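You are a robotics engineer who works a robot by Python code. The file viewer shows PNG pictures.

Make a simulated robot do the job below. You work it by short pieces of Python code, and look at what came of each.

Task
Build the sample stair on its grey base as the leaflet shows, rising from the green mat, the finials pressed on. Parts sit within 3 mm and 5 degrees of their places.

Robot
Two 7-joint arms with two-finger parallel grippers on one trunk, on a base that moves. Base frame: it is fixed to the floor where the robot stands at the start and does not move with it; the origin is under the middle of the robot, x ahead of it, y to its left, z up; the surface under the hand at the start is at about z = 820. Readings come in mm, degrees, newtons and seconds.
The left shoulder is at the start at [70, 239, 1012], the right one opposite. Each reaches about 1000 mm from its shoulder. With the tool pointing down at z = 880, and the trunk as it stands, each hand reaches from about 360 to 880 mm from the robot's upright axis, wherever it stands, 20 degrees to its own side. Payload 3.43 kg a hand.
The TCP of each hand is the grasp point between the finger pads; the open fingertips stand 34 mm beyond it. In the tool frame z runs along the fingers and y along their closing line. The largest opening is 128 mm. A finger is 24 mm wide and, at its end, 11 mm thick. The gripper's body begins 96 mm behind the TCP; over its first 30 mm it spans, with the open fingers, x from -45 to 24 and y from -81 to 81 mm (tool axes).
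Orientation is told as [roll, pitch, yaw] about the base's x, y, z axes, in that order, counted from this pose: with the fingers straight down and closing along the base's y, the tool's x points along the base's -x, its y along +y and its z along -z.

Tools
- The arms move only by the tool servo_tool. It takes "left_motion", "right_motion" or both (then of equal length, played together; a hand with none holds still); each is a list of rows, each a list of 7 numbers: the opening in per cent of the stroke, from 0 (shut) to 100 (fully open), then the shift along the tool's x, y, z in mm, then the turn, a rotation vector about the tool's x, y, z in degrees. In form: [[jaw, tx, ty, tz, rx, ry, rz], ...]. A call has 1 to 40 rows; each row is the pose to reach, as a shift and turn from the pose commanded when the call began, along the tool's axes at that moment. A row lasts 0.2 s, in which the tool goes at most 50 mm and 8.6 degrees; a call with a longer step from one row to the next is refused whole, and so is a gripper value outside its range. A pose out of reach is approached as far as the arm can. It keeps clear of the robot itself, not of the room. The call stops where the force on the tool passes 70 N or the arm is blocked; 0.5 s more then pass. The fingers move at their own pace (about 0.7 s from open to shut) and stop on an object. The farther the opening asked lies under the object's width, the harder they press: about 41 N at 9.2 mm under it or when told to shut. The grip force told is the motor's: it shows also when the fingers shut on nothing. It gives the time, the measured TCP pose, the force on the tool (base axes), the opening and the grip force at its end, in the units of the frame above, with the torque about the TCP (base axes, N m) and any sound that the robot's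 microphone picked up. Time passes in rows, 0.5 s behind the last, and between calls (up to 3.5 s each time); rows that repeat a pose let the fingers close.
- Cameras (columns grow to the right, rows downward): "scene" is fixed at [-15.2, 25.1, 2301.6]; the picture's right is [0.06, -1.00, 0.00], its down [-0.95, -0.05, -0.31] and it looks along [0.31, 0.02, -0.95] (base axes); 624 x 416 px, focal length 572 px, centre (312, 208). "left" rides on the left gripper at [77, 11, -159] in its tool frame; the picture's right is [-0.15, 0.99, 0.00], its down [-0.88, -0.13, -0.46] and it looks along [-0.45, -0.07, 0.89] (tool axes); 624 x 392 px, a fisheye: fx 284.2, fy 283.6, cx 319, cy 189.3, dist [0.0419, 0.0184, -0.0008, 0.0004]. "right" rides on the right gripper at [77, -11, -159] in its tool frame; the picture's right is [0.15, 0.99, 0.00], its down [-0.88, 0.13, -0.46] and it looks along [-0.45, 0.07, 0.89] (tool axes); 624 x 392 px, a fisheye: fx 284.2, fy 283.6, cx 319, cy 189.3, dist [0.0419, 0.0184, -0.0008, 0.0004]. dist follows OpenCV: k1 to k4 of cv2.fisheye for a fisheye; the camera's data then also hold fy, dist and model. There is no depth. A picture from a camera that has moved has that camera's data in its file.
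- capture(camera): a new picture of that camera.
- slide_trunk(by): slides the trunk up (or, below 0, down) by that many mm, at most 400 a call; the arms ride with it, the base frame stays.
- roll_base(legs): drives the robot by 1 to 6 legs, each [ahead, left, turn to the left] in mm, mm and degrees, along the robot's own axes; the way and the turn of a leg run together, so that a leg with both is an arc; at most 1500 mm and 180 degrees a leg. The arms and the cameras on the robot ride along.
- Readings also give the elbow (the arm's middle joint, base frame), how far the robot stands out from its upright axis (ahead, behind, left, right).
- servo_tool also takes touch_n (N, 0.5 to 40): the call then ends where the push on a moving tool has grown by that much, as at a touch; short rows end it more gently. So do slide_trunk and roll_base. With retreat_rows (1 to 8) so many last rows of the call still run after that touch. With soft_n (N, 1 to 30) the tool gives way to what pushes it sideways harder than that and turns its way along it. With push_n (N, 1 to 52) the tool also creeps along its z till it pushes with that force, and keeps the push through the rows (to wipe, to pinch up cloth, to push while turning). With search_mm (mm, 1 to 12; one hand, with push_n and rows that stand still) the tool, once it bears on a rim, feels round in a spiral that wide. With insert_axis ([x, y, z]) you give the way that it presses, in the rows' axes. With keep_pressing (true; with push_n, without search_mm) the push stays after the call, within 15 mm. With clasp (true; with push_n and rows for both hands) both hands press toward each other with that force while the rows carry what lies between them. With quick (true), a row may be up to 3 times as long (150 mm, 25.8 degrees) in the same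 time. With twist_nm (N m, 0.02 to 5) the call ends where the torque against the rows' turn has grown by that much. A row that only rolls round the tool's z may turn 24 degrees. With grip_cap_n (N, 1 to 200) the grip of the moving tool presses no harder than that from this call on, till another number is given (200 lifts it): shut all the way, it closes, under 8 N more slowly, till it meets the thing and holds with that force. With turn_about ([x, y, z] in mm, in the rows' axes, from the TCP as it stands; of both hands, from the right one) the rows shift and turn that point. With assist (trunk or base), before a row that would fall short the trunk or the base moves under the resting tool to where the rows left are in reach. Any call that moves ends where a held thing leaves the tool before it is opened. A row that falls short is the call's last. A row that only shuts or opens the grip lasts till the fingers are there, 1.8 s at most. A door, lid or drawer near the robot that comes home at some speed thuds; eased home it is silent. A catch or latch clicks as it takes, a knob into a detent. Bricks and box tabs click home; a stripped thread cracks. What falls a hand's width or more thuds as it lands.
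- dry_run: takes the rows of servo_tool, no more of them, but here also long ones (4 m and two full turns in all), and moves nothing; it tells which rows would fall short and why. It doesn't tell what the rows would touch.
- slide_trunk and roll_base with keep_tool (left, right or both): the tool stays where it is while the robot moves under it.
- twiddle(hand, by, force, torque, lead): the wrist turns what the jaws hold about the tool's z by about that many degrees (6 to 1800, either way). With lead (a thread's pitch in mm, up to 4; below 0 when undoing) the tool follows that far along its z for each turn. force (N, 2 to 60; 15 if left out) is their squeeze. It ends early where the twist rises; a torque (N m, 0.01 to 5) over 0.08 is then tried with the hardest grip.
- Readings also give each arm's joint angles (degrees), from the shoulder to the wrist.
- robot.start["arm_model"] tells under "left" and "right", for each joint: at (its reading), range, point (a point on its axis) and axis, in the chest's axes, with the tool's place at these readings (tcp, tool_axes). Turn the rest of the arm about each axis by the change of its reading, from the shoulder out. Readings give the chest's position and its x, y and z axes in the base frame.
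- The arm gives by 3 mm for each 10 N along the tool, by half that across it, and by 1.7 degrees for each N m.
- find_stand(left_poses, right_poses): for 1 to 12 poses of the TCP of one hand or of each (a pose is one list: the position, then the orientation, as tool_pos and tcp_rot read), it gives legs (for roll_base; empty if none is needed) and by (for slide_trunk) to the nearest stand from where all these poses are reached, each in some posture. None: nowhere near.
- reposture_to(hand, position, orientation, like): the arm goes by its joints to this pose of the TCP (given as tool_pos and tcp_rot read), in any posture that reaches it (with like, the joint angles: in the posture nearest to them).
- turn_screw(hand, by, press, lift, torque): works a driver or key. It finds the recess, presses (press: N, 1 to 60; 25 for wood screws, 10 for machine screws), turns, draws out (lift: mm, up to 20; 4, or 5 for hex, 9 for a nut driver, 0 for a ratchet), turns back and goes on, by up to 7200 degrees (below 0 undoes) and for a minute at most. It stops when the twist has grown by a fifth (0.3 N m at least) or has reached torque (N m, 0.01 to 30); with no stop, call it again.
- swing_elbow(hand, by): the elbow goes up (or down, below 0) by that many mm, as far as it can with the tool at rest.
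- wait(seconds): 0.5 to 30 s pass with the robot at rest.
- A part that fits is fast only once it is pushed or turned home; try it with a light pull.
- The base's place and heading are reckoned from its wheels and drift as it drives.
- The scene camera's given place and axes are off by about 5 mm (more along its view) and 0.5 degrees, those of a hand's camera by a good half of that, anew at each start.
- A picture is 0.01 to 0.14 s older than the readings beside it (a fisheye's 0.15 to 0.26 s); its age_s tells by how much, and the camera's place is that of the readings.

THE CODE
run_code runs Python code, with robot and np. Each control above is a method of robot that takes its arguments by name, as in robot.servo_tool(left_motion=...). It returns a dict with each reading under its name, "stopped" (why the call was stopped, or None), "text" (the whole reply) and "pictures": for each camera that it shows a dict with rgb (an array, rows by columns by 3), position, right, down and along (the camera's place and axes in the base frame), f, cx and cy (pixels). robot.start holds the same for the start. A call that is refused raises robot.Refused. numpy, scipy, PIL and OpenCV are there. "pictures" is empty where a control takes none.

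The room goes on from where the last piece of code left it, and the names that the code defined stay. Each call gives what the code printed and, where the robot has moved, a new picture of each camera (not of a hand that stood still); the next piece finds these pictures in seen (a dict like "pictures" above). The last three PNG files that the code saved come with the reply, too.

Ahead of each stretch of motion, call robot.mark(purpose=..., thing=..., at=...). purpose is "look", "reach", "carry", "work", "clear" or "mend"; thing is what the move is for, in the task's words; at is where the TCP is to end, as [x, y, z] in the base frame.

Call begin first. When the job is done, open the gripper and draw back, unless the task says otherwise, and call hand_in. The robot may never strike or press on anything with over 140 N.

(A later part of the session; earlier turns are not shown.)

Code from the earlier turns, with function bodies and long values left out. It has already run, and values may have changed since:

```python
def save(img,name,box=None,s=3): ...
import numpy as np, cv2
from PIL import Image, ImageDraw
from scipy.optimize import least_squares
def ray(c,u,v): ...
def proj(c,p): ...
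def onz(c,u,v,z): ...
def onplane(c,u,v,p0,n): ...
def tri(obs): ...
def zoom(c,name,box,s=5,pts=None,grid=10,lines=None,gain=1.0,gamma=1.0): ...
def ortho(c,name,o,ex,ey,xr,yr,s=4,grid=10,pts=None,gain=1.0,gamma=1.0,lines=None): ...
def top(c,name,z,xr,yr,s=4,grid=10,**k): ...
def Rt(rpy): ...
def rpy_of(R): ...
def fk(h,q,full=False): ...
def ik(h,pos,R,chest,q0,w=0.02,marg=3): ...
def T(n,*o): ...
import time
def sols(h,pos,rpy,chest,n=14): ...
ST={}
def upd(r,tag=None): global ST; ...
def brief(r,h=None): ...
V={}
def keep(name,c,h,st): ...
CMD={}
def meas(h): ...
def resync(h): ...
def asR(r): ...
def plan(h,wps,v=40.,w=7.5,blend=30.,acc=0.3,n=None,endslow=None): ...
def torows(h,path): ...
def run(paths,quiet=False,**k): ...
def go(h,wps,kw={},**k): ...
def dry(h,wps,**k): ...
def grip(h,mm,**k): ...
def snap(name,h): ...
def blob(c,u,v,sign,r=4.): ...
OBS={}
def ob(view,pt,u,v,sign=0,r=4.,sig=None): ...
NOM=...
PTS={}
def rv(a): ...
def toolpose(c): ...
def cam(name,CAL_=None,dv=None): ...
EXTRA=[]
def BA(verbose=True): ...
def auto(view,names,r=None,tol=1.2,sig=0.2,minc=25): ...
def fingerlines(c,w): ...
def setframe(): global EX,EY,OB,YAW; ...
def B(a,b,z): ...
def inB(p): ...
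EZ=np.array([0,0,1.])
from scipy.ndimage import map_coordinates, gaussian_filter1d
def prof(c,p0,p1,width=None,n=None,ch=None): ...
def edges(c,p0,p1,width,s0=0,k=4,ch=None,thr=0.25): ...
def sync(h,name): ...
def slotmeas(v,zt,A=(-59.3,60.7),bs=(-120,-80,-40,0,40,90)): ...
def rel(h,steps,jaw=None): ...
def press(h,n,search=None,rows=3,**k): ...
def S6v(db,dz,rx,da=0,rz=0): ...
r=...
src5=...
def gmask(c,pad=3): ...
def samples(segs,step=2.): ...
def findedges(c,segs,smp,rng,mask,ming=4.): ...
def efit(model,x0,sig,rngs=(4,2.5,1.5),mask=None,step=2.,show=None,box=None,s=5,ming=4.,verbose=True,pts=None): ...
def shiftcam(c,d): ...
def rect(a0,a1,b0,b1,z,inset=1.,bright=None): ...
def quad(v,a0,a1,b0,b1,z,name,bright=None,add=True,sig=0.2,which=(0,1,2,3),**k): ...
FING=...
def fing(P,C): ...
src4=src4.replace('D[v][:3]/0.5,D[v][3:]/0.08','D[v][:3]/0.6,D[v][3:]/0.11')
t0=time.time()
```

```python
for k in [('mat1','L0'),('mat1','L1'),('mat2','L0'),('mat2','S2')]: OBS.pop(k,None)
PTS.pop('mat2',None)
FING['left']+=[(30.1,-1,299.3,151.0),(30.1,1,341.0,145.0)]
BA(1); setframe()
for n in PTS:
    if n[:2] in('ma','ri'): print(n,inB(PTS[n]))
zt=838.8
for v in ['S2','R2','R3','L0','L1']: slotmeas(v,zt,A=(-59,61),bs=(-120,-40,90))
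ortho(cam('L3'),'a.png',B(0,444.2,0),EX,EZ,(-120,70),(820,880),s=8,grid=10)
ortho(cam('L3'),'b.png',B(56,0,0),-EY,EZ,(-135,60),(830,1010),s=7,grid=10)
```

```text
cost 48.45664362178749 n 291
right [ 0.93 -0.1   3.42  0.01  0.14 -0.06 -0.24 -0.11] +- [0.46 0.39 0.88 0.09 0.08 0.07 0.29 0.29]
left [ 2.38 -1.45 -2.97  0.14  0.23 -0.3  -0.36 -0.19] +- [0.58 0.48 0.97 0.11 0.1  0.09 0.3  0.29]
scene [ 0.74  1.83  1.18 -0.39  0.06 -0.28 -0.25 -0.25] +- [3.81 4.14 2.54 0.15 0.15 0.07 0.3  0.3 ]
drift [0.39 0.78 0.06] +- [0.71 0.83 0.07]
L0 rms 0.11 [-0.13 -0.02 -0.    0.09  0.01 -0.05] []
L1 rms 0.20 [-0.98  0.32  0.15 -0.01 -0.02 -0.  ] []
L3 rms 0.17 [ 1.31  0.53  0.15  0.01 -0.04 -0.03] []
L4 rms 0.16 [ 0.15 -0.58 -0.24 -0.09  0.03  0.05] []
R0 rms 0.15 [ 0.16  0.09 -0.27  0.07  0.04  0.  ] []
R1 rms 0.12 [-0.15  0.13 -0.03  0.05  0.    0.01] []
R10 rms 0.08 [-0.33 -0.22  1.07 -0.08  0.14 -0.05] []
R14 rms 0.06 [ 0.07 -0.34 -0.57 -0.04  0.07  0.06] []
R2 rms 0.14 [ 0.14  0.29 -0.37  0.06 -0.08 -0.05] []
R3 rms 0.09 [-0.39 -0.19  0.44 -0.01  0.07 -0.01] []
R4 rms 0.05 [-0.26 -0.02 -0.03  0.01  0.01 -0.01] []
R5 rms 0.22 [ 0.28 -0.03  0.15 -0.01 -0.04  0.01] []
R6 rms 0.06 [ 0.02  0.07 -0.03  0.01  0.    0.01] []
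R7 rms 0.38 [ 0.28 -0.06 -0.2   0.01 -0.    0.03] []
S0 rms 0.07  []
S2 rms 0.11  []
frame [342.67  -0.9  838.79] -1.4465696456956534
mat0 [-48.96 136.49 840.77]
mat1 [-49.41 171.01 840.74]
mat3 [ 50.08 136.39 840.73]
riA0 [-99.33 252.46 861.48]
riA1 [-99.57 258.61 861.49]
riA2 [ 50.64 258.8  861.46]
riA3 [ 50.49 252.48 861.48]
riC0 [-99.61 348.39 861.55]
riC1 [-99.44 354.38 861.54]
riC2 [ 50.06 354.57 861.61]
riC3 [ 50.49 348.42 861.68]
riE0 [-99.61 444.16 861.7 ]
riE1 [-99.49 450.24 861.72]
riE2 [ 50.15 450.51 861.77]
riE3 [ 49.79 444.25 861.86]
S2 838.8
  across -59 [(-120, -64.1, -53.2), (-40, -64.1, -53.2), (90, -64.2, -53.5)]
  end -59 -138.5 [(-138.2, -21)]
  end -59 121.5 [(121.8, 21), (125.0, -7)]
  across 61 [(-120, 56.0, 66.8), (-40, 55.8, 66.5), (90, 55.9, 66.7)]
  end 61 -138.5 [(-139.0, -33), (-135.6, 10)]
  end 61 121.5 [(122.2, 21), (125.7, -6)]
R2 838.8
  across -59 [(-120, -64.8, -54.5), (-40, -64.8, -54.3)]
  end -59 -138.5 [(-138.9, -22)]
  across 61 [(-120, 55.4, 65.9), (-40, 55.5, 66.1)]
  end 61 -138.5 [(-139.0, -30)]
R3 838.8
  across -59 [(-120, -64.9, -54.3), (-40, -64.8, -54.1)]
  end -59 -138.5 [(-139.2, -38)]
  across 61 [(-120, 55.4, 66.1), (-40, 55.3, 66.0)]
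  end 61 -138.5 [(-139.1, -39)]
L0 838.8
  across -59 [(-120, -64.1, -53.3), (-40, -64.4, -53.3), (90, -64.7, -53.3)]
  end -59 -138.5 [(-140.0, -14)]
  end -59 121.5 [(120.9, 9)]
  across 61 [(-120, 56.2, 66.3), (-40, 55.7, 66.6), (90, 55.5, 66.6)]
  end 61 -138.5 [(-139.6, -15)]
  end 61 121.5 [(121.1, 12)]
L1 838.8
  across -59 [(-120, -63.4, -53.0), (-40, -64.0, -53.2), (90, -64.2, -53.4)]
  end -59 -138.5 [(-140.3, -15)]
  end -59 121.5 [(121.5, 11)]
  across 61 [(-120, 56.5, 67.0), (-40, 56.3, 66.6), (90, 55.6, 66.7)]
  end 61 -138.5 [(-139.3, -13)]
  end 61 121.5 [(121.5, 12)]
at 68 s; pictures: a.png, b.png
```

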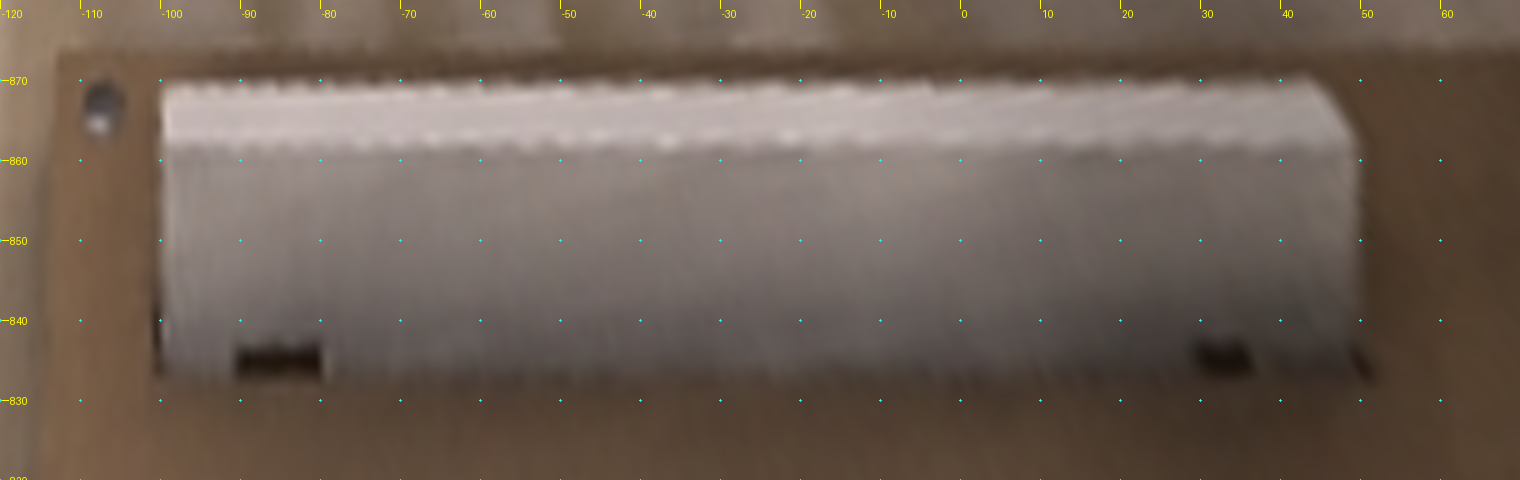

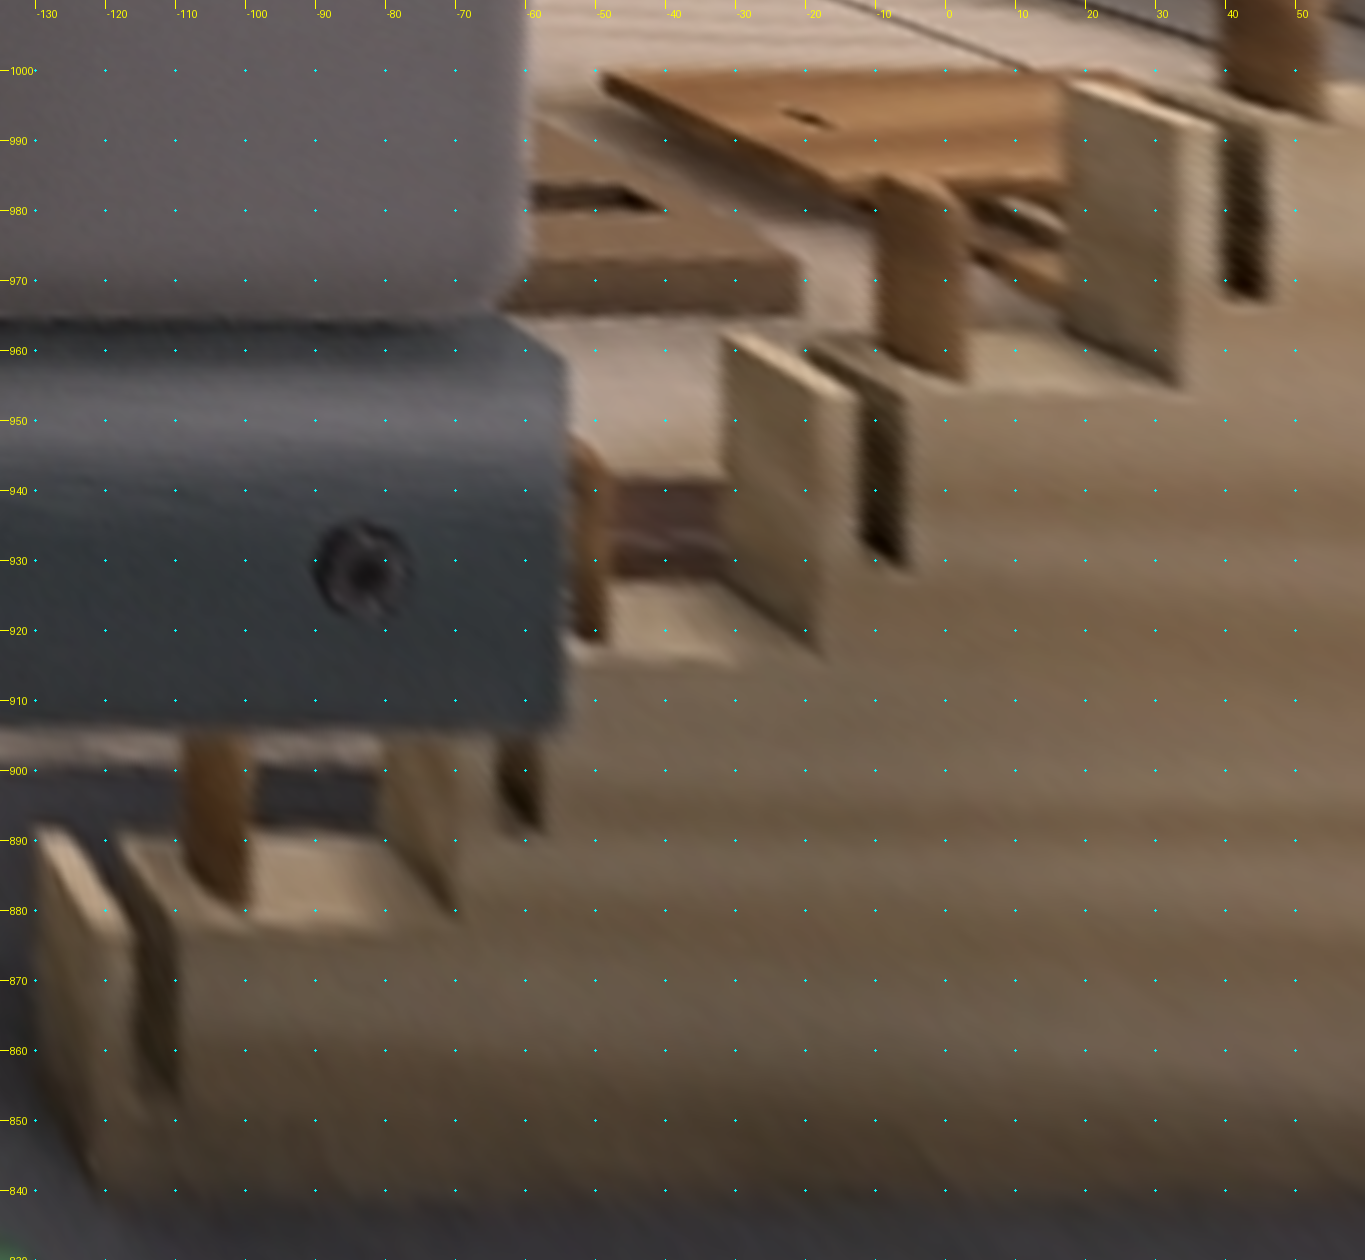

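```python
c=cam('R14')
quad('R14',-92.3,-36.3,-478.5,-298.5,840.6,'tq',add=False,show='a.png')
quad('R14',83.6,139.6,-478.5,-298.5,840.6,'tq',add=False)
ortho(c,'b.png',B(83.6,0,0),-EY,EZ,(290,490),(800,870),s=7,grid=10)
print(edges(c,B(83.6,-400,820),B(83.6,-400,850),EY*8,820,3),edges(c,B(171.3,-390,820),B(171.3,-390,850),EY*8,820,3))
print(edges(c,B(-64.2,-338,840.6),B(-64.2,-318,840.6),EX*.5,-338,2),edges(c,B(-74,-328.5,840.6),B(-54,-328.5,840.6),EY*.5,-74,2))
p,rr=tri([(c,280,76),(cam('S0'),458,305),(cam('R2'),123.3,180.5)]);print(inB(p),rr)
p,rr=tri([(c,274.5,67.3),(cam('S0'),454.7,307)]);print(inB(p),rr)
```

```text
R14 tq [array([ -92.6, -482.6]), None, None, array([ -36.4, -482.3])]
R14 tq [None, array([  82.9, -294.5]), array([ 139.1, -293.5]), array([ 139.4, -481.9])]
[(839.6, 18)] [(833.6, 7), (840.1, 24)]
[(-333.2, -31), (-324.0, 45)] [(-68.7, -54), (-60.0, 39)]
[-106.95 -335.85  824.34] [array([-0.4,  0.1]), array([-0.1, -0.1]), array([0.1, 0.1])]
[-112.61 -328.48  822.25] [array([ 0.1, -0.3]), array([0.1, 0. ])]
at 68 s; pictures: a.png, b.png
```

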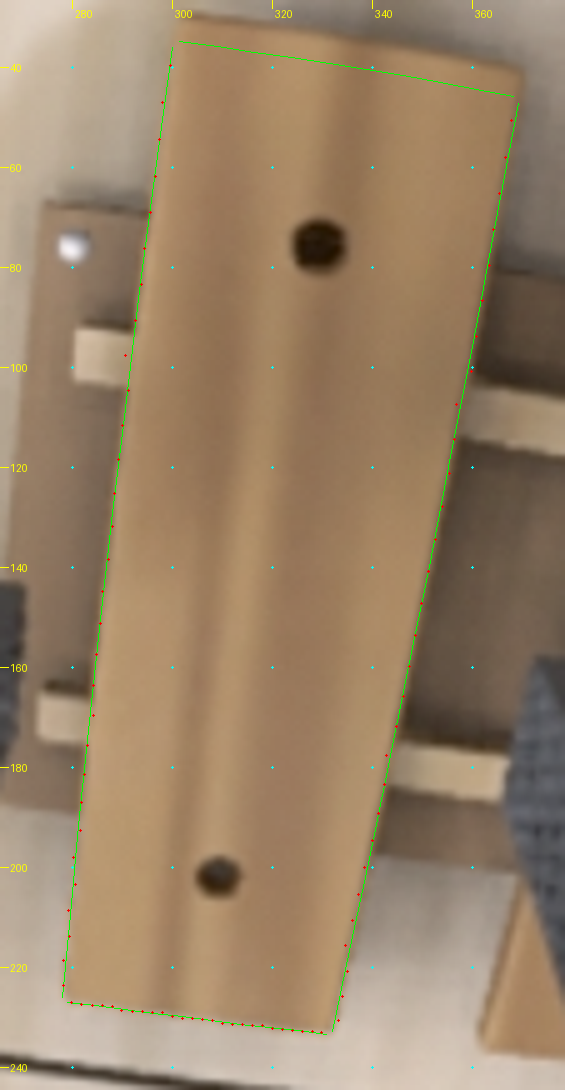

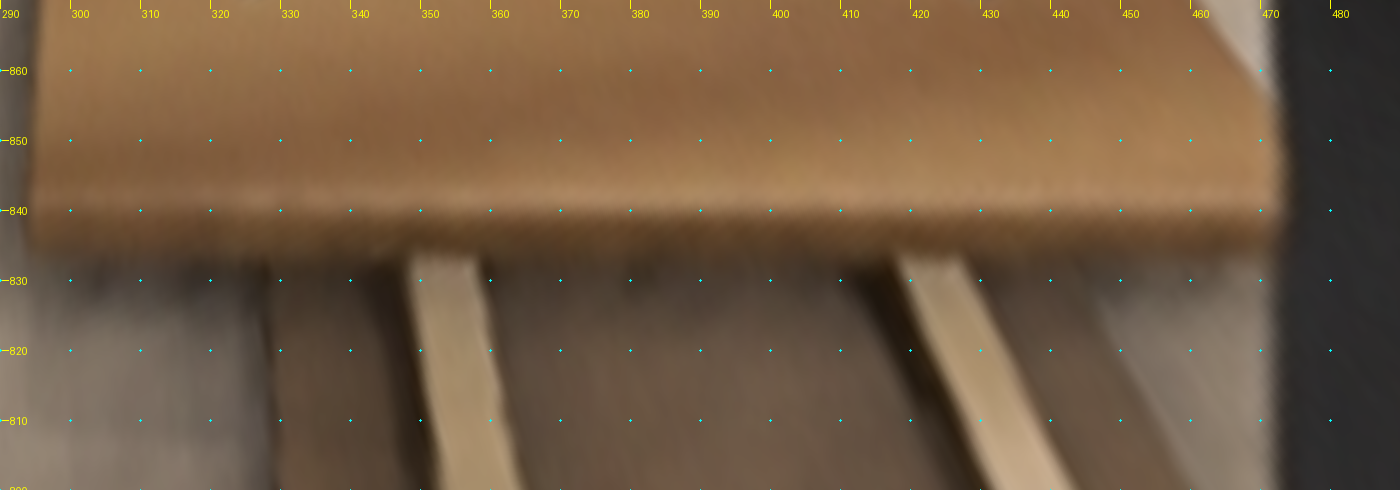

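```python
sync('left','L4'); sync('right','R14')
print(inB(CMD['left'][0]),rpy_of(CMD['left'][1]),inB(CMD['right'][0]),rpy_of(CMD['right'][1]))
gl=B(-24.6,255.5,877.5); gr=B(-64.3,-388.5,863)
robot.mark(purpose='reach',thing='riser 1 and tread 1',at=list(gl))
pl=plan('left',[(gl+[0,0,35],[0,0,YAW],24),(gl,)],v=30,blend=10,acc=.22)
pr=plan('right',[(gr+[0,0,25],[0,0,YAW-90],70),(gr,)],v=30,blend=10,acc=.22,n=len(pl))
r=run({'left':pl,'right':pr})
```

```text
[-25.02 254.45 969.8 ] [-0.34  0.05 -1.29] [ -63.44 -388.83  924.39] [ -0.21  -0.06 -91.19]
left t 69.9 pos [326.4, 255.8, 877.7] rot [0.3, 0.2, -1.4] F [-0.4, -0.5, 0.9] M [0.03, -0.03, 0.02] w 24.3 g 0.2 
   q [81.8, 55.4, -98.8, 132.5, 75.8, -82.1, 77.1] elb [222.8, 575.9, 1173.4] stopped None
right t 69.9 pos [270.5, -387.0, 862.6] rot [0.1, -0.1, -91.8] F [0.3, -0.5, 0.2] M [0.01, 0.03, 0.01] w 70.6 g 0.2 
   q [89.3, 77.4, -112.4, 135.7, -107.3, 74.2, -27.7] elb [80.4, -652.4, 1203.2] stopped None
   TEXT ["left joints allow a turn about the tool's z of: [250.0, -90.0]", "right joints allow a turn about the tool's z of: [200.0, -140.0]"]
at 70 s; pictures: scene, right, left
```

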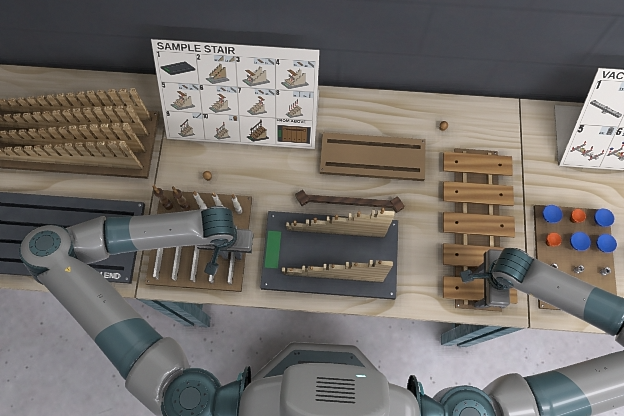

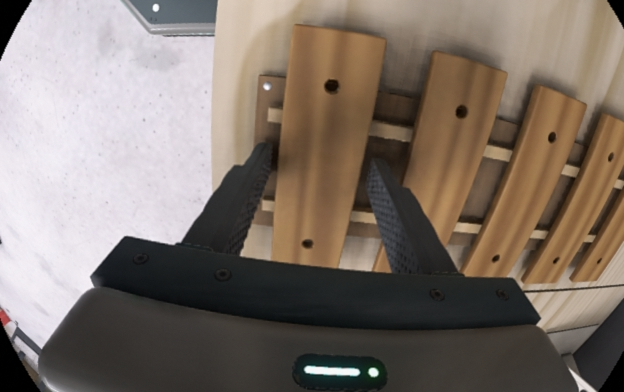

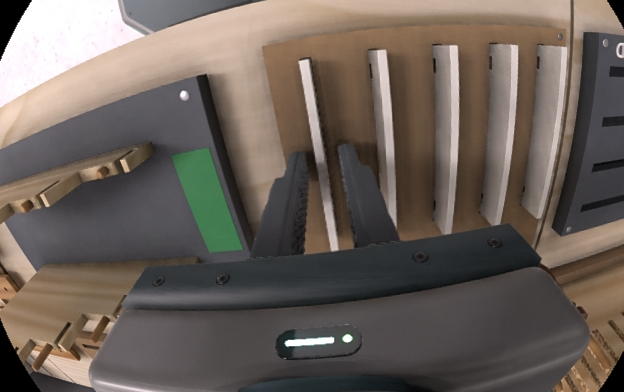

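```python
L5=keep('L5',seen['left'],'left',ST);R15=keep('R15',seen['right'],'right',ST)
r=run({'left':[(0,)+CMD['left']],'right':[(0,)+CMD['right']]})
L6=snap('L6','left');R16=snap('R16','right')
for j,n in enumerate('ABCDE'):
    if j in (0,2,4): quad('L5',-99.6,50.4,252.5+48*j,258.5+48*j,861.6,'ri'+n,bright=1,sig=0.3)
quad('L5',-49.5,50.5,136.4,171.1,840.7,'mat',rngs=(3,1.5,1))
quad('L6',-99.6,50.4,252.5,258.5,861.6,'x',bright=1,add=False,show='a.png')
print(inB(cam('L6')['TP']),rpy_of(cam('L6')['TR']))
```

```text
left t 70.9 pos [326.3, 255.6, 877.6] rot [0.1, 0.2, -1.4] F [0.3, -2.4, 0.3] M [-0.1, -0.01, -0.01] w 4.8 g 41.0 
   q [81.7, 55.6, -98.8, 132.5, 75.9, -81.8, 77.0] elb [223.9, 575.6, 1172.1] stopped None
right t 70.9 pos [270.1, -387.0, 862.5] rot [0.0, 0.1, -91.7] F [0.1, -0.7, 0.7] M [-0.04, 0.0, 0.01] w 56.1 g 40.5 
   q [89.3, 77.4, -112.3, 135.7, -107.2, 74.3, -27.7] elb [80.4, -652.4, 1203.2] stopped None
   TEXT ["left joints allow a turn about the tool's z of: [250.0, -90.0]", "right joints allow a turn about the tool's z of: [200.0, -140.0]"]
L5 riA [array([-99.5, 253.2]), array([-99.7, 259. ]), None, None]
L5 riC [array([-99.8, 348.3]), array([-99.5, 354.2]), None, None]
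L5 riE [array([-99.5, 443.4]), array([-99.6, 449.4]), array([ 48.7, 449.4]), array([ 49.1, 443.4])]
L5 mat [array([-49.3, 137.8]), array([-49.6, 172.1]), array([ 49.5, 172.2]), array([ 49.5, 137.7])]
L6 x [array([-99.2, 254. ]), array([-99.1, 260. ]), None, None]
[-22.8  256.23 877.7 ] [ 0.07  0.21 -1.41]
at 71 s; pictures: scene, right, left, a.png
```

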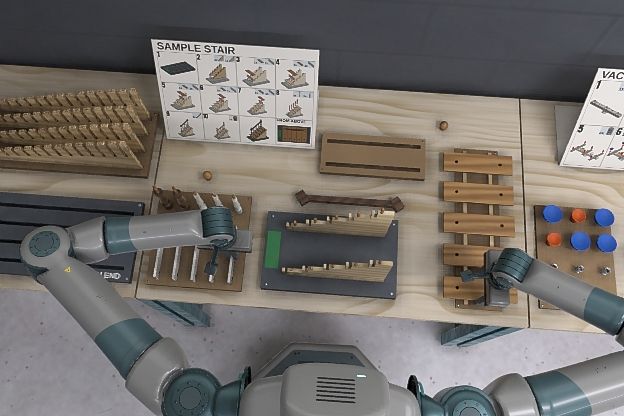

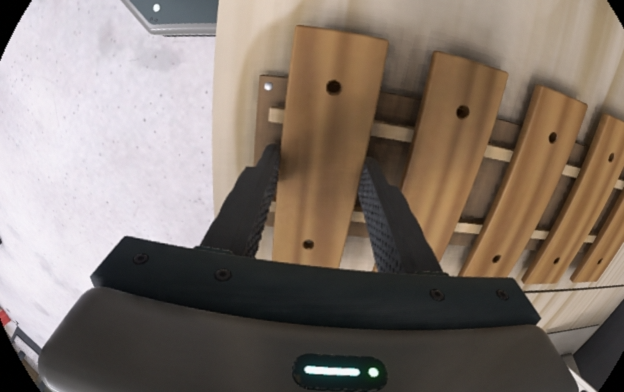

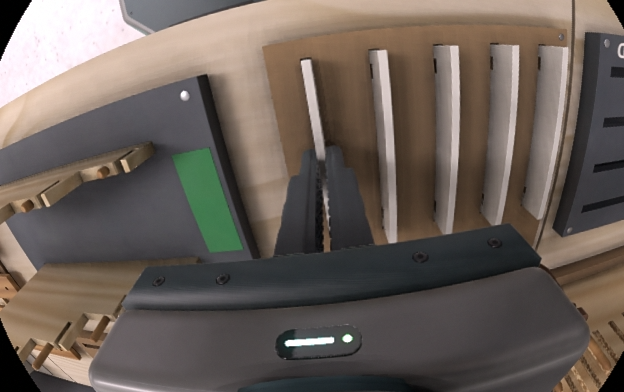

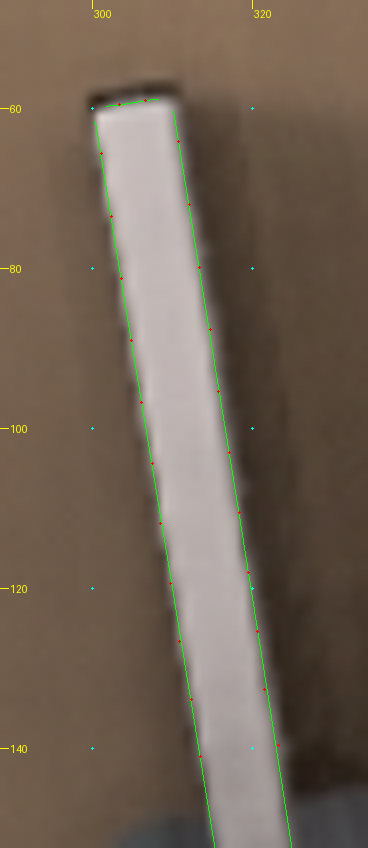

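```python
sync('left','L6'); gp,gR=CMD['left']
tg=B(2.4,111.6,938)
robot.mark(purpose='carry',thing='riser 1',at=list(B(2.4,111.6,894)))
r=go('left',[(gp+[0,0,28],),(gp+[0,0,70]-EY*30,[0,0,YAW]),(tg+[0,0,14]+EY*20,),(tg+[0,0,6],),(tg,)],v=30,blend=12,acc=.17)
L7=snap('L7','left'); c=cam('L7'); print(inB(c['TP']),rpy_of(c['TR']))
zoom(c,'a.png',(220,20,420,270),5,gamma=.8)
```

```text
left t 73.8 pos [346.4, 110.4, 935.9] rot [0.4, -0.2, -1.4] F [-0.6, -0.6, -0.4] M [0.04, 0.0, 0.02] w 4.8 g 41.0 
   q [87.8, 33.6, -94.0, 127.7, 84.9, -87.1, 93.0] elb [336.0, 450.9, 1195.3] stopped None
   TEXT ["left joints allow a turn about the tool's z of: [260.0, -80.0]"]
[  0.29 111.5  935.97] [ 0.26 -0.16 -1.46]
at 74 s; pictures: scene, left, a.png
```

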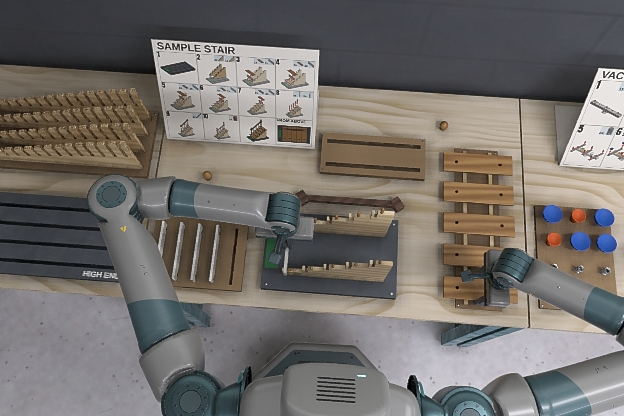

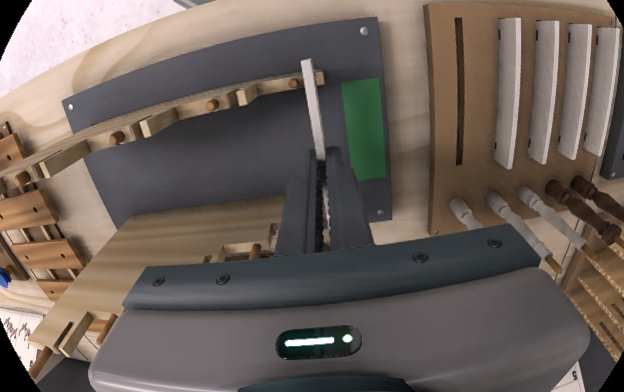

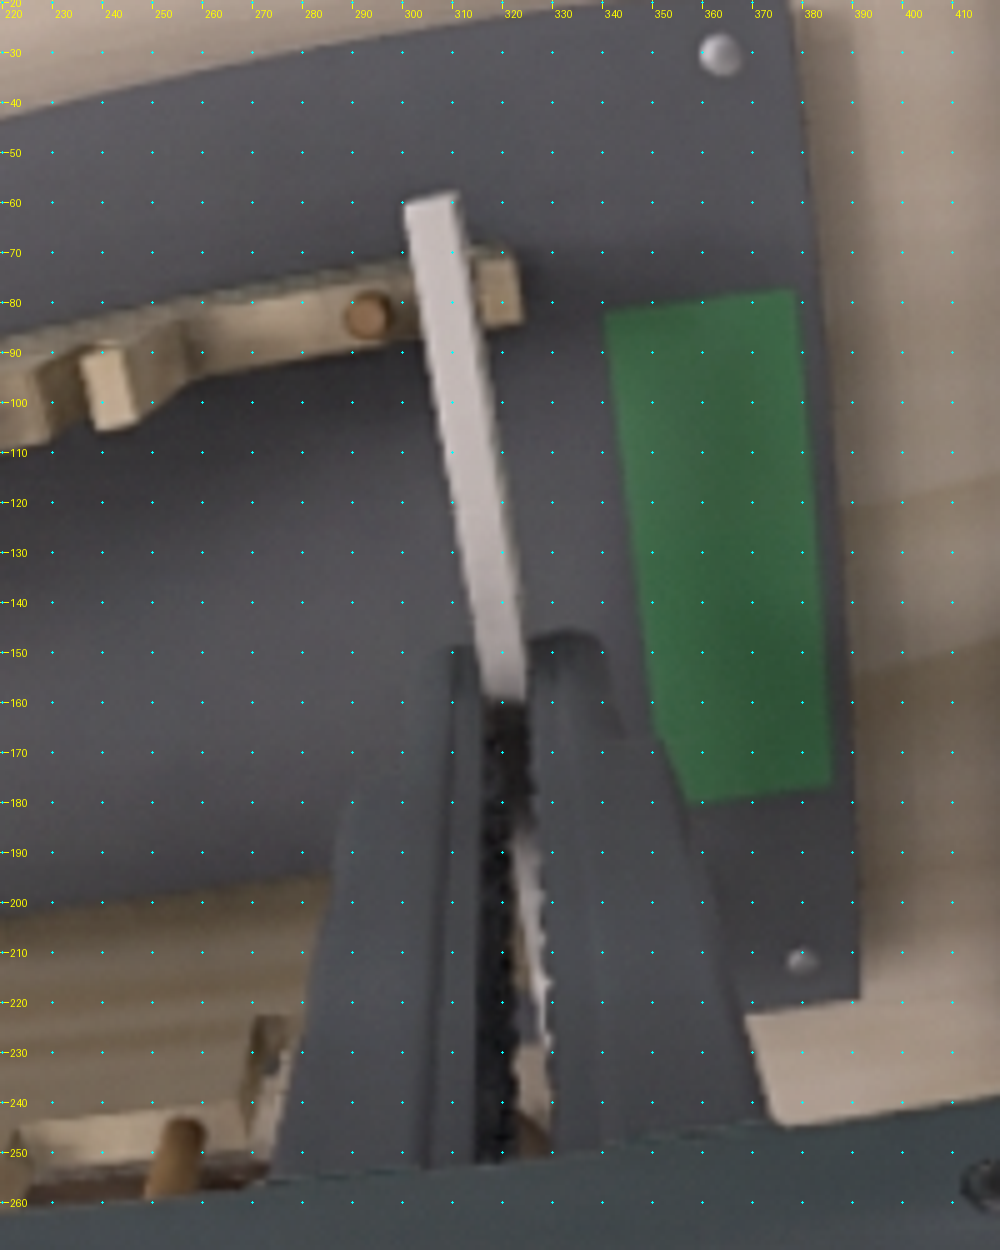

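```python
src6=r'''
BF=121.7; Z1=878.; AN=-59.; AF=61.
def bf(k): return BF-52*k
def zk(k): return Z1+38*k
def prong(a,k,db=0,da=0,which=(0,1,2,3)):
    r=rect(a-5+da,a+5+da,bf(k)-6+db,bf(k)+db,zk(k),inset=1.,bright=1); return [r[i] for i in which]
def inner(k,db=0,da=0): return [(B(AN+5+da,bf(k)-15+db,zk(k)),B(AN+5+da,bf(k)-50+db,zk(k)),-EX)]
def matsegs(): 
    z=840.7; return [(B(-47,136.4,z),B(48,136.4,z)),(B(-47,171.1,z),B(48,171.1,z)),(B(-49.4,138,z),B(-49.4,169,z)),(B(50.2,138,z),B(50.2,169,z))]
def tl(c,p): return c['TP']+c['TR']@np.array(p,float)
def polymask(c,pts,pad=2):
    m=np.zeros(c['rgb'].shape[:2],np.uint8); cv2.fillConvexPoly(m,cv2.convexHull(proj(c,np.array(pts)).round().astype(np.int32)),1)
    return cv2.dilate(m,np.ones((2*pad+1,2*pad+1),np.uint8))>0
def riser_inhand(v,zt_=16.1,show=None):
    c=cam(v)
    def m(x):
        xe,y0,sl,hw=x; P_=lambda X,s:tl(c,[X,y0+sl*X/57.3+s*hw,zt_]); ty=c['TR'][:,1]; tx=c['TR'][:,0]
        return c,[(P_(xe-1,-1),P_(16,-1),ty),(P_(xe-1,1),P_(16,1),-ty),(P_(xe,-.7),P_(xe,.7),-tx)]
    x,sd=efit(m,[76,0.3,0,3],[4,2,1,.2],rngs=(5,2.5,1.5),show=show); return x
'''
open('util6.py','w').write(src6); exec(src6)
xr=riser_inhand('L7'); c0=cam('L7')
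mk=gmask(c0)|polymask(c0,[tl(c0,[X,xr[1]+s*3,z]) for X in (xr[0],-74) for s in (-1,1) for z in (16,53)],1)
def m(x):
    c=shiftcam(c0,x[:6]); S=matsegs()
    for k in (0,1,2): S+=prong(AN,k,x[6],x[7])+inner(k,x[6],x[7])
    S+=prong(AF,1,x[8],x[9])[2:]
    return c,S
x,sd=efit(m,np.zeros(10),[1,1,1,.12,.12,.12,.6,.5,.6,.5],mask=mk,show='a.png',verbose=2,rngs=(3,2,1.5))
c=shiftcam(c0,x[:6])
for X in (xr[0]-15,xr[0]-135): print('notch',inB(tl(c,[X,xr[1]+xr[2]*X/57.3,41])),'bottom',inB(tl(c,[X,xr[1]+xr[2]*X/57.3,53])))
print('slot near',AN+x[7],bf(0)-9.4+x[6],'far',AF+x[9],bf(0)-9.4+x[8])
```

```text
fit [76.4   0.66  0.11  3.05] +- [0.12 0.2  0.22 0.06] n 55 med|r| 0.15
fit [ 0.17  0.12  2.33 -0.02  0.01  0.01  0.15 -0.14  0.    0.  ] +- [0.4  0.5  0.24 0.1  0.08 0.07 0.21 0.2  0.6  0.5 ] n 148 med|r| 0.13
{0: (20, -0.1), 1: (30, 0.07), 2: (15, 0.04), 3: (7, -0.15), 4: (2, -0.0), 5: (2, 0.06), 7: (3, 0.01), 8: (16, -0.05), 9: (2, 0.08), 10: (2, -0.13), 11: (3, 0.55), 12: (3, -0.43), 13: (17, 0.05), 14: (2, 0.16), 15: (2, -0.06), 16: (3, 0.95), 17: (3, -0.12), 18: (16, 0.02)}
notch [-60.85 112.53 897.13] bottom [-60.82 112.58 885.13]
notch [ 59.15 112.28 897.45] bottom [ 59.18 112.33 885.45]
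slot near -59.142952512634196 112.44798423275098 far 61.0 112.3
at 74 s; pictures: a.png
```

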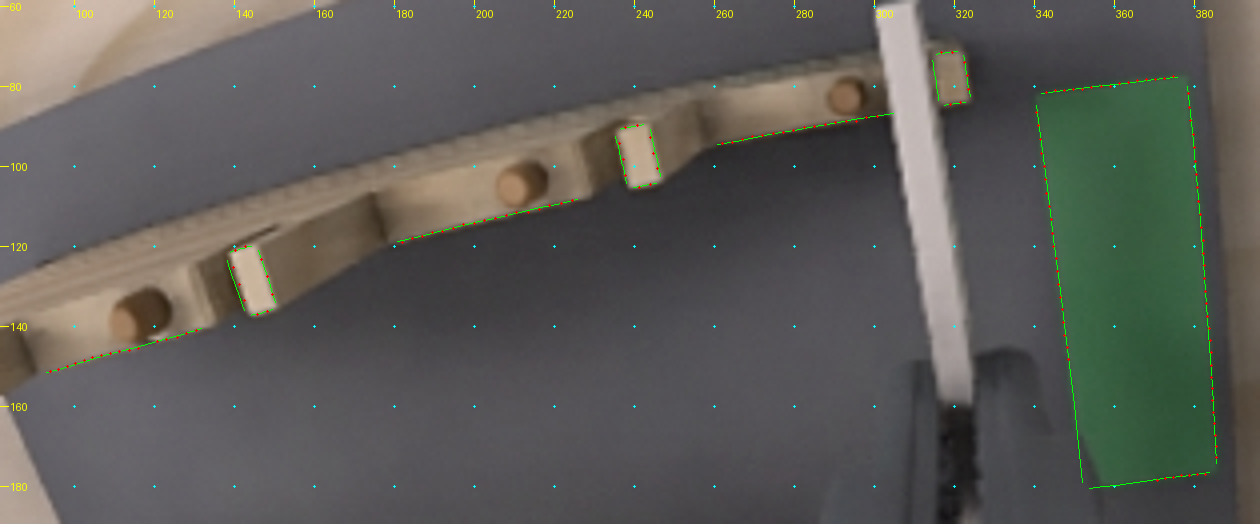

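```python
for k in (0,1,2):
    print(k,edges(c,B(-59,bf(k)-32,zk(k)),B(-59,bf(k)+5,zk(k)),EX*2.5,-32,6,thr=.15))
for v in ['R3','R4']:
    cc=cam(v)
    for k in (2,3): print(v,k,edges(cc,B(256,31.4-52*k-20,873.5+38*k),B(256,31.4-52*k+5,873.5+38*k),EX*2.5,-20,5,thr=.15))
cc=cam('R3')
for k in (1,2,3): print('side',k,edges(cc,B(321.6,31.4-52*k-20,873.5+38*k-18),B(321.6,31.4-52*k+5,873.5+38*k-18),EZ*4,-20,5,thr=.15))
```

```text
0 [(-27.0, -21), (-20.9, -37), (-15.2, 87), (-7.4, -65), (-5.5, 27), (0.2, -55)]
1 [(-28.7, -13), (-23.6, -34), (-19.2, 35), (-12.1, -30), (-5.6, 71), (-0.1, -55)]
2 [(-27.4, -31), (-19.1, 45), (-13.8, -19), (-11.5, -41), (-5.1, 104), (0.1, -69)]
R3 2 [(-19.3, 32), (-12.7, -37), (-10.9, 13), (-6.1, 51), (-0.2, -41)]
R3 3 [(-19.4, 18), (-14.2, 14), (-12.4, -29), (-5.7, 46), (-0.4, -22)]
R4 2 [(-19.2, 33), (-12.4, -39), (-5.8, 45), (0.1, -43), (3.5, 10)]
R4 3 [(-14.1, 32), (-12.3, -22), (-6.2, -5), (-4.9, 34), (4.2, -6)]
side 1 [(-12.7, -45), (-5.8, 42), (-0.1, -15), (1.6, 7)]
side 2 [(-12.9, -61), (-5.9, 62), (-0.2, -40), (3.6, 10)]
side 3 [(-12.8, -36), (-6.1, 46), (0.0, -30)]
at 74 s; pictures: none, as the robot has not moved
```

```python
def down(h,da,db,zs,rx=0,ry=0,rz=0,touch=4,lead=1.):
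    rot=list(EX*rx+EY*ry+EZ*rz)
    steps=[list(EX*da+EY*db+EZ*(-lead))+rot]+[list(EX*da+EY*db-EZ*z)+rot for z in zs]
    r=run({h:rel(h,steps)},touch_n=touch,quiet=True)
    print(h,'t',r['t'],inB(r[h+'_tool_pos']),r[h+'_tcp_rot'],'F',r[h+'_force'],'M',r[h+'_ft_torque'],'w',r[h+'_gripper_width'],(r['stopped'] or '')[:60],[l for l in r['text'].split('\n') if 'sound' in l or 'click' in l or 'thud' in l])
    return r
r=down('left',1.8,0.2,[3,5,7,9,12,16,20,24,28,31,33,36,39,42,44,46,48])
```

```text
left t 77.2 [  3.1  112.02 904.  ] [0.2, -0.1, -1.4] F [-0.3, -0.4, -0.1] M [-0.01, -0.01, -0.01] w 4.8 stopped in row 14 (left hand): the force on the tool changed []
at 77 s; pictures: scene, left
```

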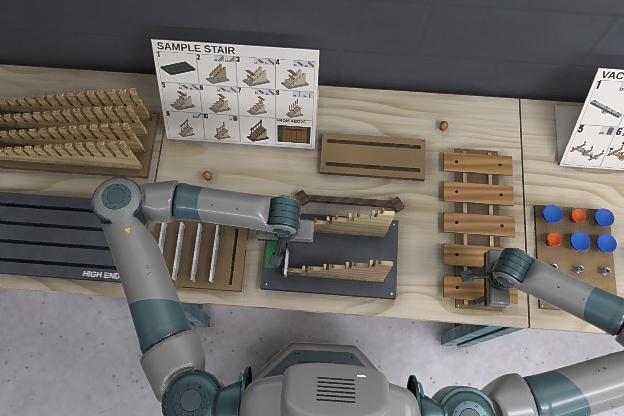

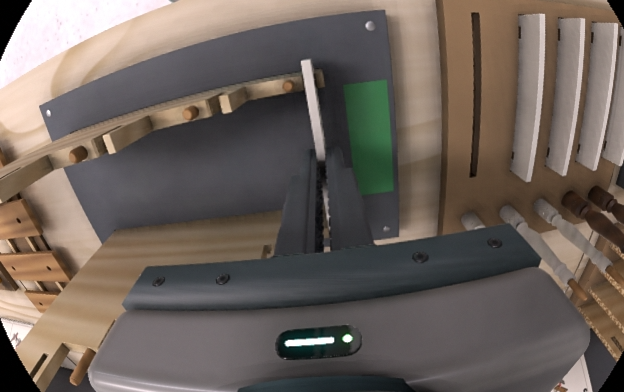

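```python
NV={'left':7,'right':16,'scene':11}
def shot(h):
    NV[h]+=1; n=h[0].upper()+str(NV[h]); snap(n,h); return n
DBN,DAN=0.15,-0.1
def riser_meas(v,k,zt_=16.1,show='a.png',extra=None):
    xr=riser_inhand(v,zt_); c0=cam(v)
    mk=gmask(c0)|polymask(c0,[tl(c0,[X,xr[1]+s*3,z]) for X in (xr[0],-74) for s in (-1,1) for z in (zt_,zt_+37)],1)
    def m(x):
        c=shiftcam(c0,x[:6]); S=matsegs() if k<3 else []
        for j in range(k,min(k+3,5)):
            S+=prong(AN,j,DBN,DAN,which=(0,1,3))+inner(j,DBN,DAN)
        if extra: S+=extra
        return c,S
    x,sd=efit(m,np.zeros(6),[1,1,1.5,.12,.12,.12],mask=mk,show=show,rngs=(3,2,1.5))
    c=shiftcam(c0,x[:6]); q=[inB(tl(c,[X,xr[1]+xr[2]*X/57.3,zt_+37])) for X in (xr[0]-15,xr[0]-135)]
    print('bottom near',q[0],'far',q[1]); 
    print('  move a %.2f  b near %.2f far %.2f; above step %.1f'%(AN+DAN-q[0][0],bf(k)+DBN-9.15-q[0][1],bf(k)-9.1-q[1][1],q[0][2]-zk(k)))
    return c,q
c,q=riser_meas(shot('left'),0)
```

```text
fit [76.29  0.84 -0.07  3.05] +- [0.11 0.2  0.21 0.06] n 55 med|r| 0.13
fit [-0.01 -0.18  0.92 -0.08  0.07  0.02] +- [0.29 0.34 0.14 0.1  0.08 0.07] n 134 med|r| 0.11
bottom near [-58.84 112.84 851.57] far [ 61.15 113.11 851.37]
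  move a -0.26  b near -0.14 far -0.51; above step -26.4
at 77 s; pictures: a.png
```

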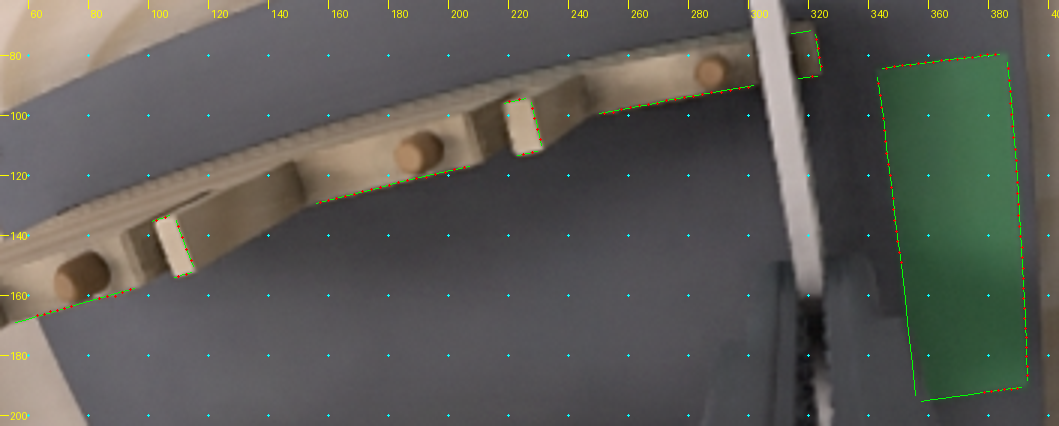

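```python
r=down('left',-0.8,0,[0.5,2,4,6.5,9,11,13,15,17],lead=-0.3)
```

```text
left t 79.7 [  2.52 111.5  894.1 ] [0.2, 0.0, -1.4] F [0.3, -0.3, 0.6] M [-0.01, 0.03, 0.0] w 4.8 stopped in row 10 (left hand): the force on the tool changed []
at 80 s; pictures: scene, left
```

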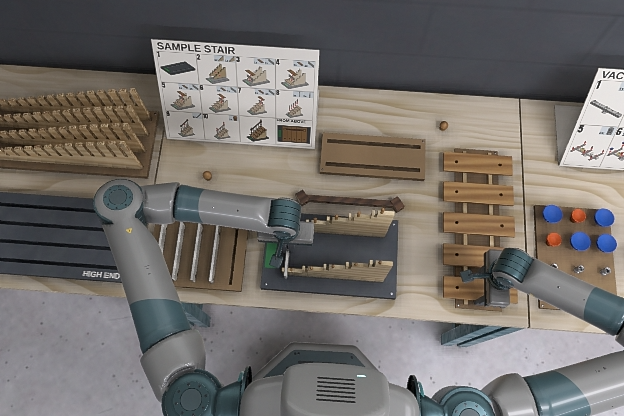

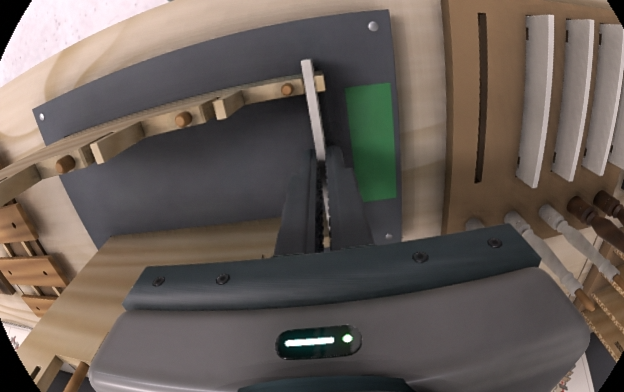

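```python
c,q=riser_meas(shot('left'),0,show=None)
src7=r'''
def circ(ce,r,e1,e2,n=12,bright=None):
    S=[]
    for i in range(n):
        a=2*np.pi*i/n; d=np.cos(a)*e1+np.sin(a)*e2; t=-np.sin(a)*e1+np.cos(a)*e2; h=r*np.tan(np.pi/n)*.5
        S.append((ce+r*d-t*h,ce+r*d+t*h,None if bright is None else d*bright))
    return S
def tread_segs(c,x):
    x0,y0,z0,ya,pi_,hr=x; Q=rv([0,0,ya])@rv([0,pi_,0]); P_=lambda X,Y,Z=0:tl(c,np.array([x0,y0,z0])+Q@np.array([X,Y,Z]))
    e1=c['TR']@Q[:,0];e2=c['TR']@Q[:,1]
    S=[(P_(92,-28),P_(25,-28)),(P_(92,28),P_(25,28)),(P_(94,-26),P_(94,26)),(P_(-20,-28),P_(-90,-28)),(P_(-20,28),P_(-90,28))]
    return S+circ(P_(60,0),hr,e1,e2,8,1)+circ(P_(-60,0),hr,e1,e2,8,1),P_
def tread_inhand(v,x0=(0,0,22,0,0,4.3),show=None,sig=(3,1.5,1.5,.7,.7,.3)):
    c=cam(v); x,sd=efit(lambda x:(c,tread_segs(c,x)[0]),x0,sig,rngs=(5,2.5,1.5),show=show); return x
'''
open('util7.py','w').write(src7); exec(src7)
xt=tread_inhand('R16',show='a.png')
```

```text
fit [76.4   0.8  -0.07  3.  ] +- [0.11 0.19 0.22 0.06] n 55 med|r| 0.17
fit [-0.28  0.04  1.05 -0.13  0.13 -0.05] +- [0.31 0.31 0.12 0.1  0.1  0.07] n 130 med|r| 0.12
bottom near [-60.12 112.75 841.29] far [ 59.88 112.96 840.93]
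  move a 1.02  b near -0.05 far -0.36; above step -36.7
fit [-1.59  0.06 20.62  0.03  0.43  4.51] +- [0.07 0.05 0.21 0.05 0.19 0.05] n 161 med|r| 0.29
at 80 s; pictures: a.png
```

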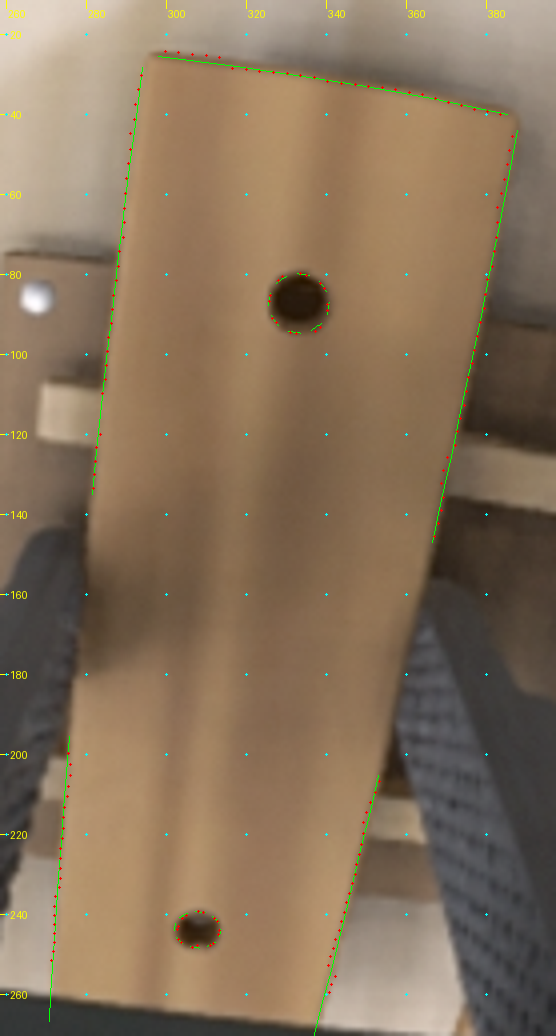

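```python
robot.mark(purpose='clear',thing='riser 1',at=list(B(2,130,945)))
r=run({'left':rel('left',[[0,0,0]],jaw=22)},quiet=True)
sync('right','R16')
p=CMD['left'][0]; gl=B(-25.6,303.3,877.5)
wl=[(p+[0,0,32],),(p+[0,0,50]+EY*30,[0,0,YAW],24),(gl+[0,0,55]-EY*25,),(gl+[0,0,30],),(gl,)]
gp=CMD['right'][0]; tg=B(-0.6,102,939)
wr=[(gp+[0,0,40],),(B(-25,-290,1100),[0,0,YAW-50]),(B(-0.6,-150,1125),[0,0,YAW-5]),(B(-0.6,-80,1122),[0,0,YAW]),(B(-0.6,108,985),),(tg+[0,0,12],),(tg,)]
pr=plan('right',wr,v=42,w=7.5,blend=18,acc=.2); pl=plan('left',wl,v=30,blend=12,acc=.17)
print(len(pr),len(pl))
def tread_clear(path,placed=0):
    """least gap between the held tread or fingertips and the stair's upper outline"""
    pts=[]
    for k in range(5):
        for a in (AN,AF):
            pts+=[B(a,bf(k),zk(k)),B(a,bf(k)-52,zk(k)),B(a,bf(k)-23,zk(k)+(28 if a>0 else 8))]
    pts=np.array(pts); out=[]
    for (j0,p0,R0_),(j1,p1,R1_) in zip(path[:-1],path[1:]):
        g=99
        for s in np.linspace(0,1,6):
            q=(pts-(p0+(p1-p0)*s))@(R0_ if s<.5 else R1_)-[0,0,25.5]
            g=min(g,np.linalg.norm(np.maximum(abs(q)-[94,28,3.5],0),axis=1).min())
        out.append(round(g))
    return out
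print(tread_clear(pr))
N=max(len(pr),len(pl)); ext=lambda p:p+[p[-1]]*(N-len(p))
print(robot.dry_run(right_motion=torows('right',pr),left_motion=torows('left',ext(pl)))['text'])
```

```text
25 14
[99, 99, 99, 99, 94, 76, 71, 65, 60, 57, 57, 58, 46, 37, 33, 27, 30, 29, 29, 31, 27, 19, 5, 4]
every row is in reach
at 81 s; pictures: scene, left
```

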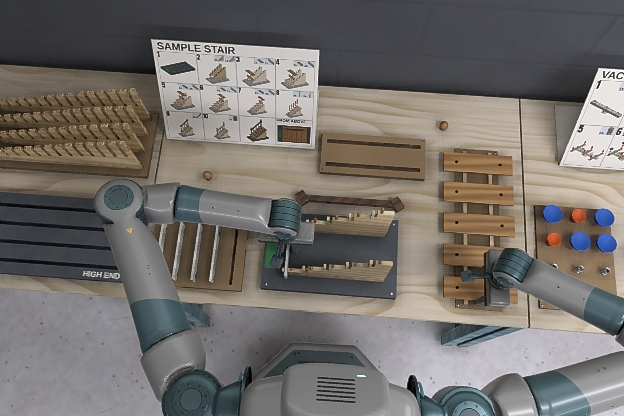

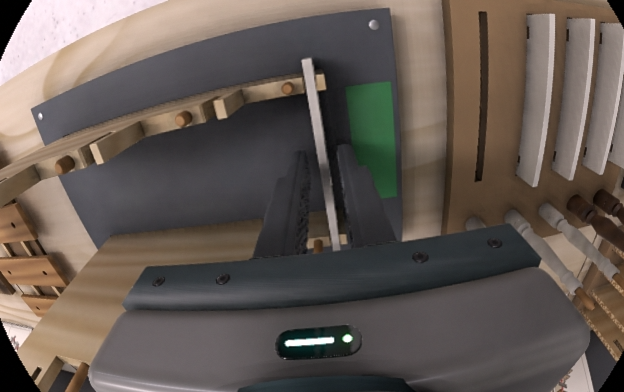

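```python
tg=B(-0.6,102.5,941); wr[-2:]=[(tg+[0,0,12],),(tg,)]
pr=plan('right',wr,v=42,w=7.5,blend=18,acc=.2)
robot.mark(purpose='carry',thing='tread 1',at=list(B(-0.6,99,907)))
r=run({'right':pr,'left':pl})
v=shot('right'); c=cam(v); print(v,inB(c['TP']),rpy_of(c['TR']))
xt=tread_inhand(v,xt,show='a.png')
```

```text
right t 86.8 pos [342.6, 101.2, 940.3] rot [-0.1, 0.1, -1.6] F [0.1, 0.1, -0.6] M [0.01, 0.01, 0.01] w 56.1 g 41.7 
   q [96.5, 2.6, -101.3, 107.6, -87.3, 77.6, -74.5] elb [381.9, -227.7, 1251.8] stopped None
left t 86.8 pos [325.6, 303.5, 878.0] rot [0.1, -0.4, -1.6] F [0.8, -0.2, 1.3] M [0.0, -0.01, -0.01] w 23.5 g 0.0 
   q [82.8, 62.7, -98.6, 132.7, 76.6, -81.3, 69.9] elb [182.5, 605.6, 1172.2] stopped None
   TEXT ["left joints allow a turn about the tool's z of: [240.0, -100.0]", "right joints allow a turn about the tool's z of: [250.0, -90.0]"]
R17 [ -2.32 101.45 940.13] [-0.12  0.09 -1.57]
fit [-0.89  0.19 20.39 -0.12  0.24  4.27] +- [0.07 0.05 0.19 0.04 0.2  0.07] n 161 med|r| 0.21
at 87 s; pictures: scene, right, left, a.png
```

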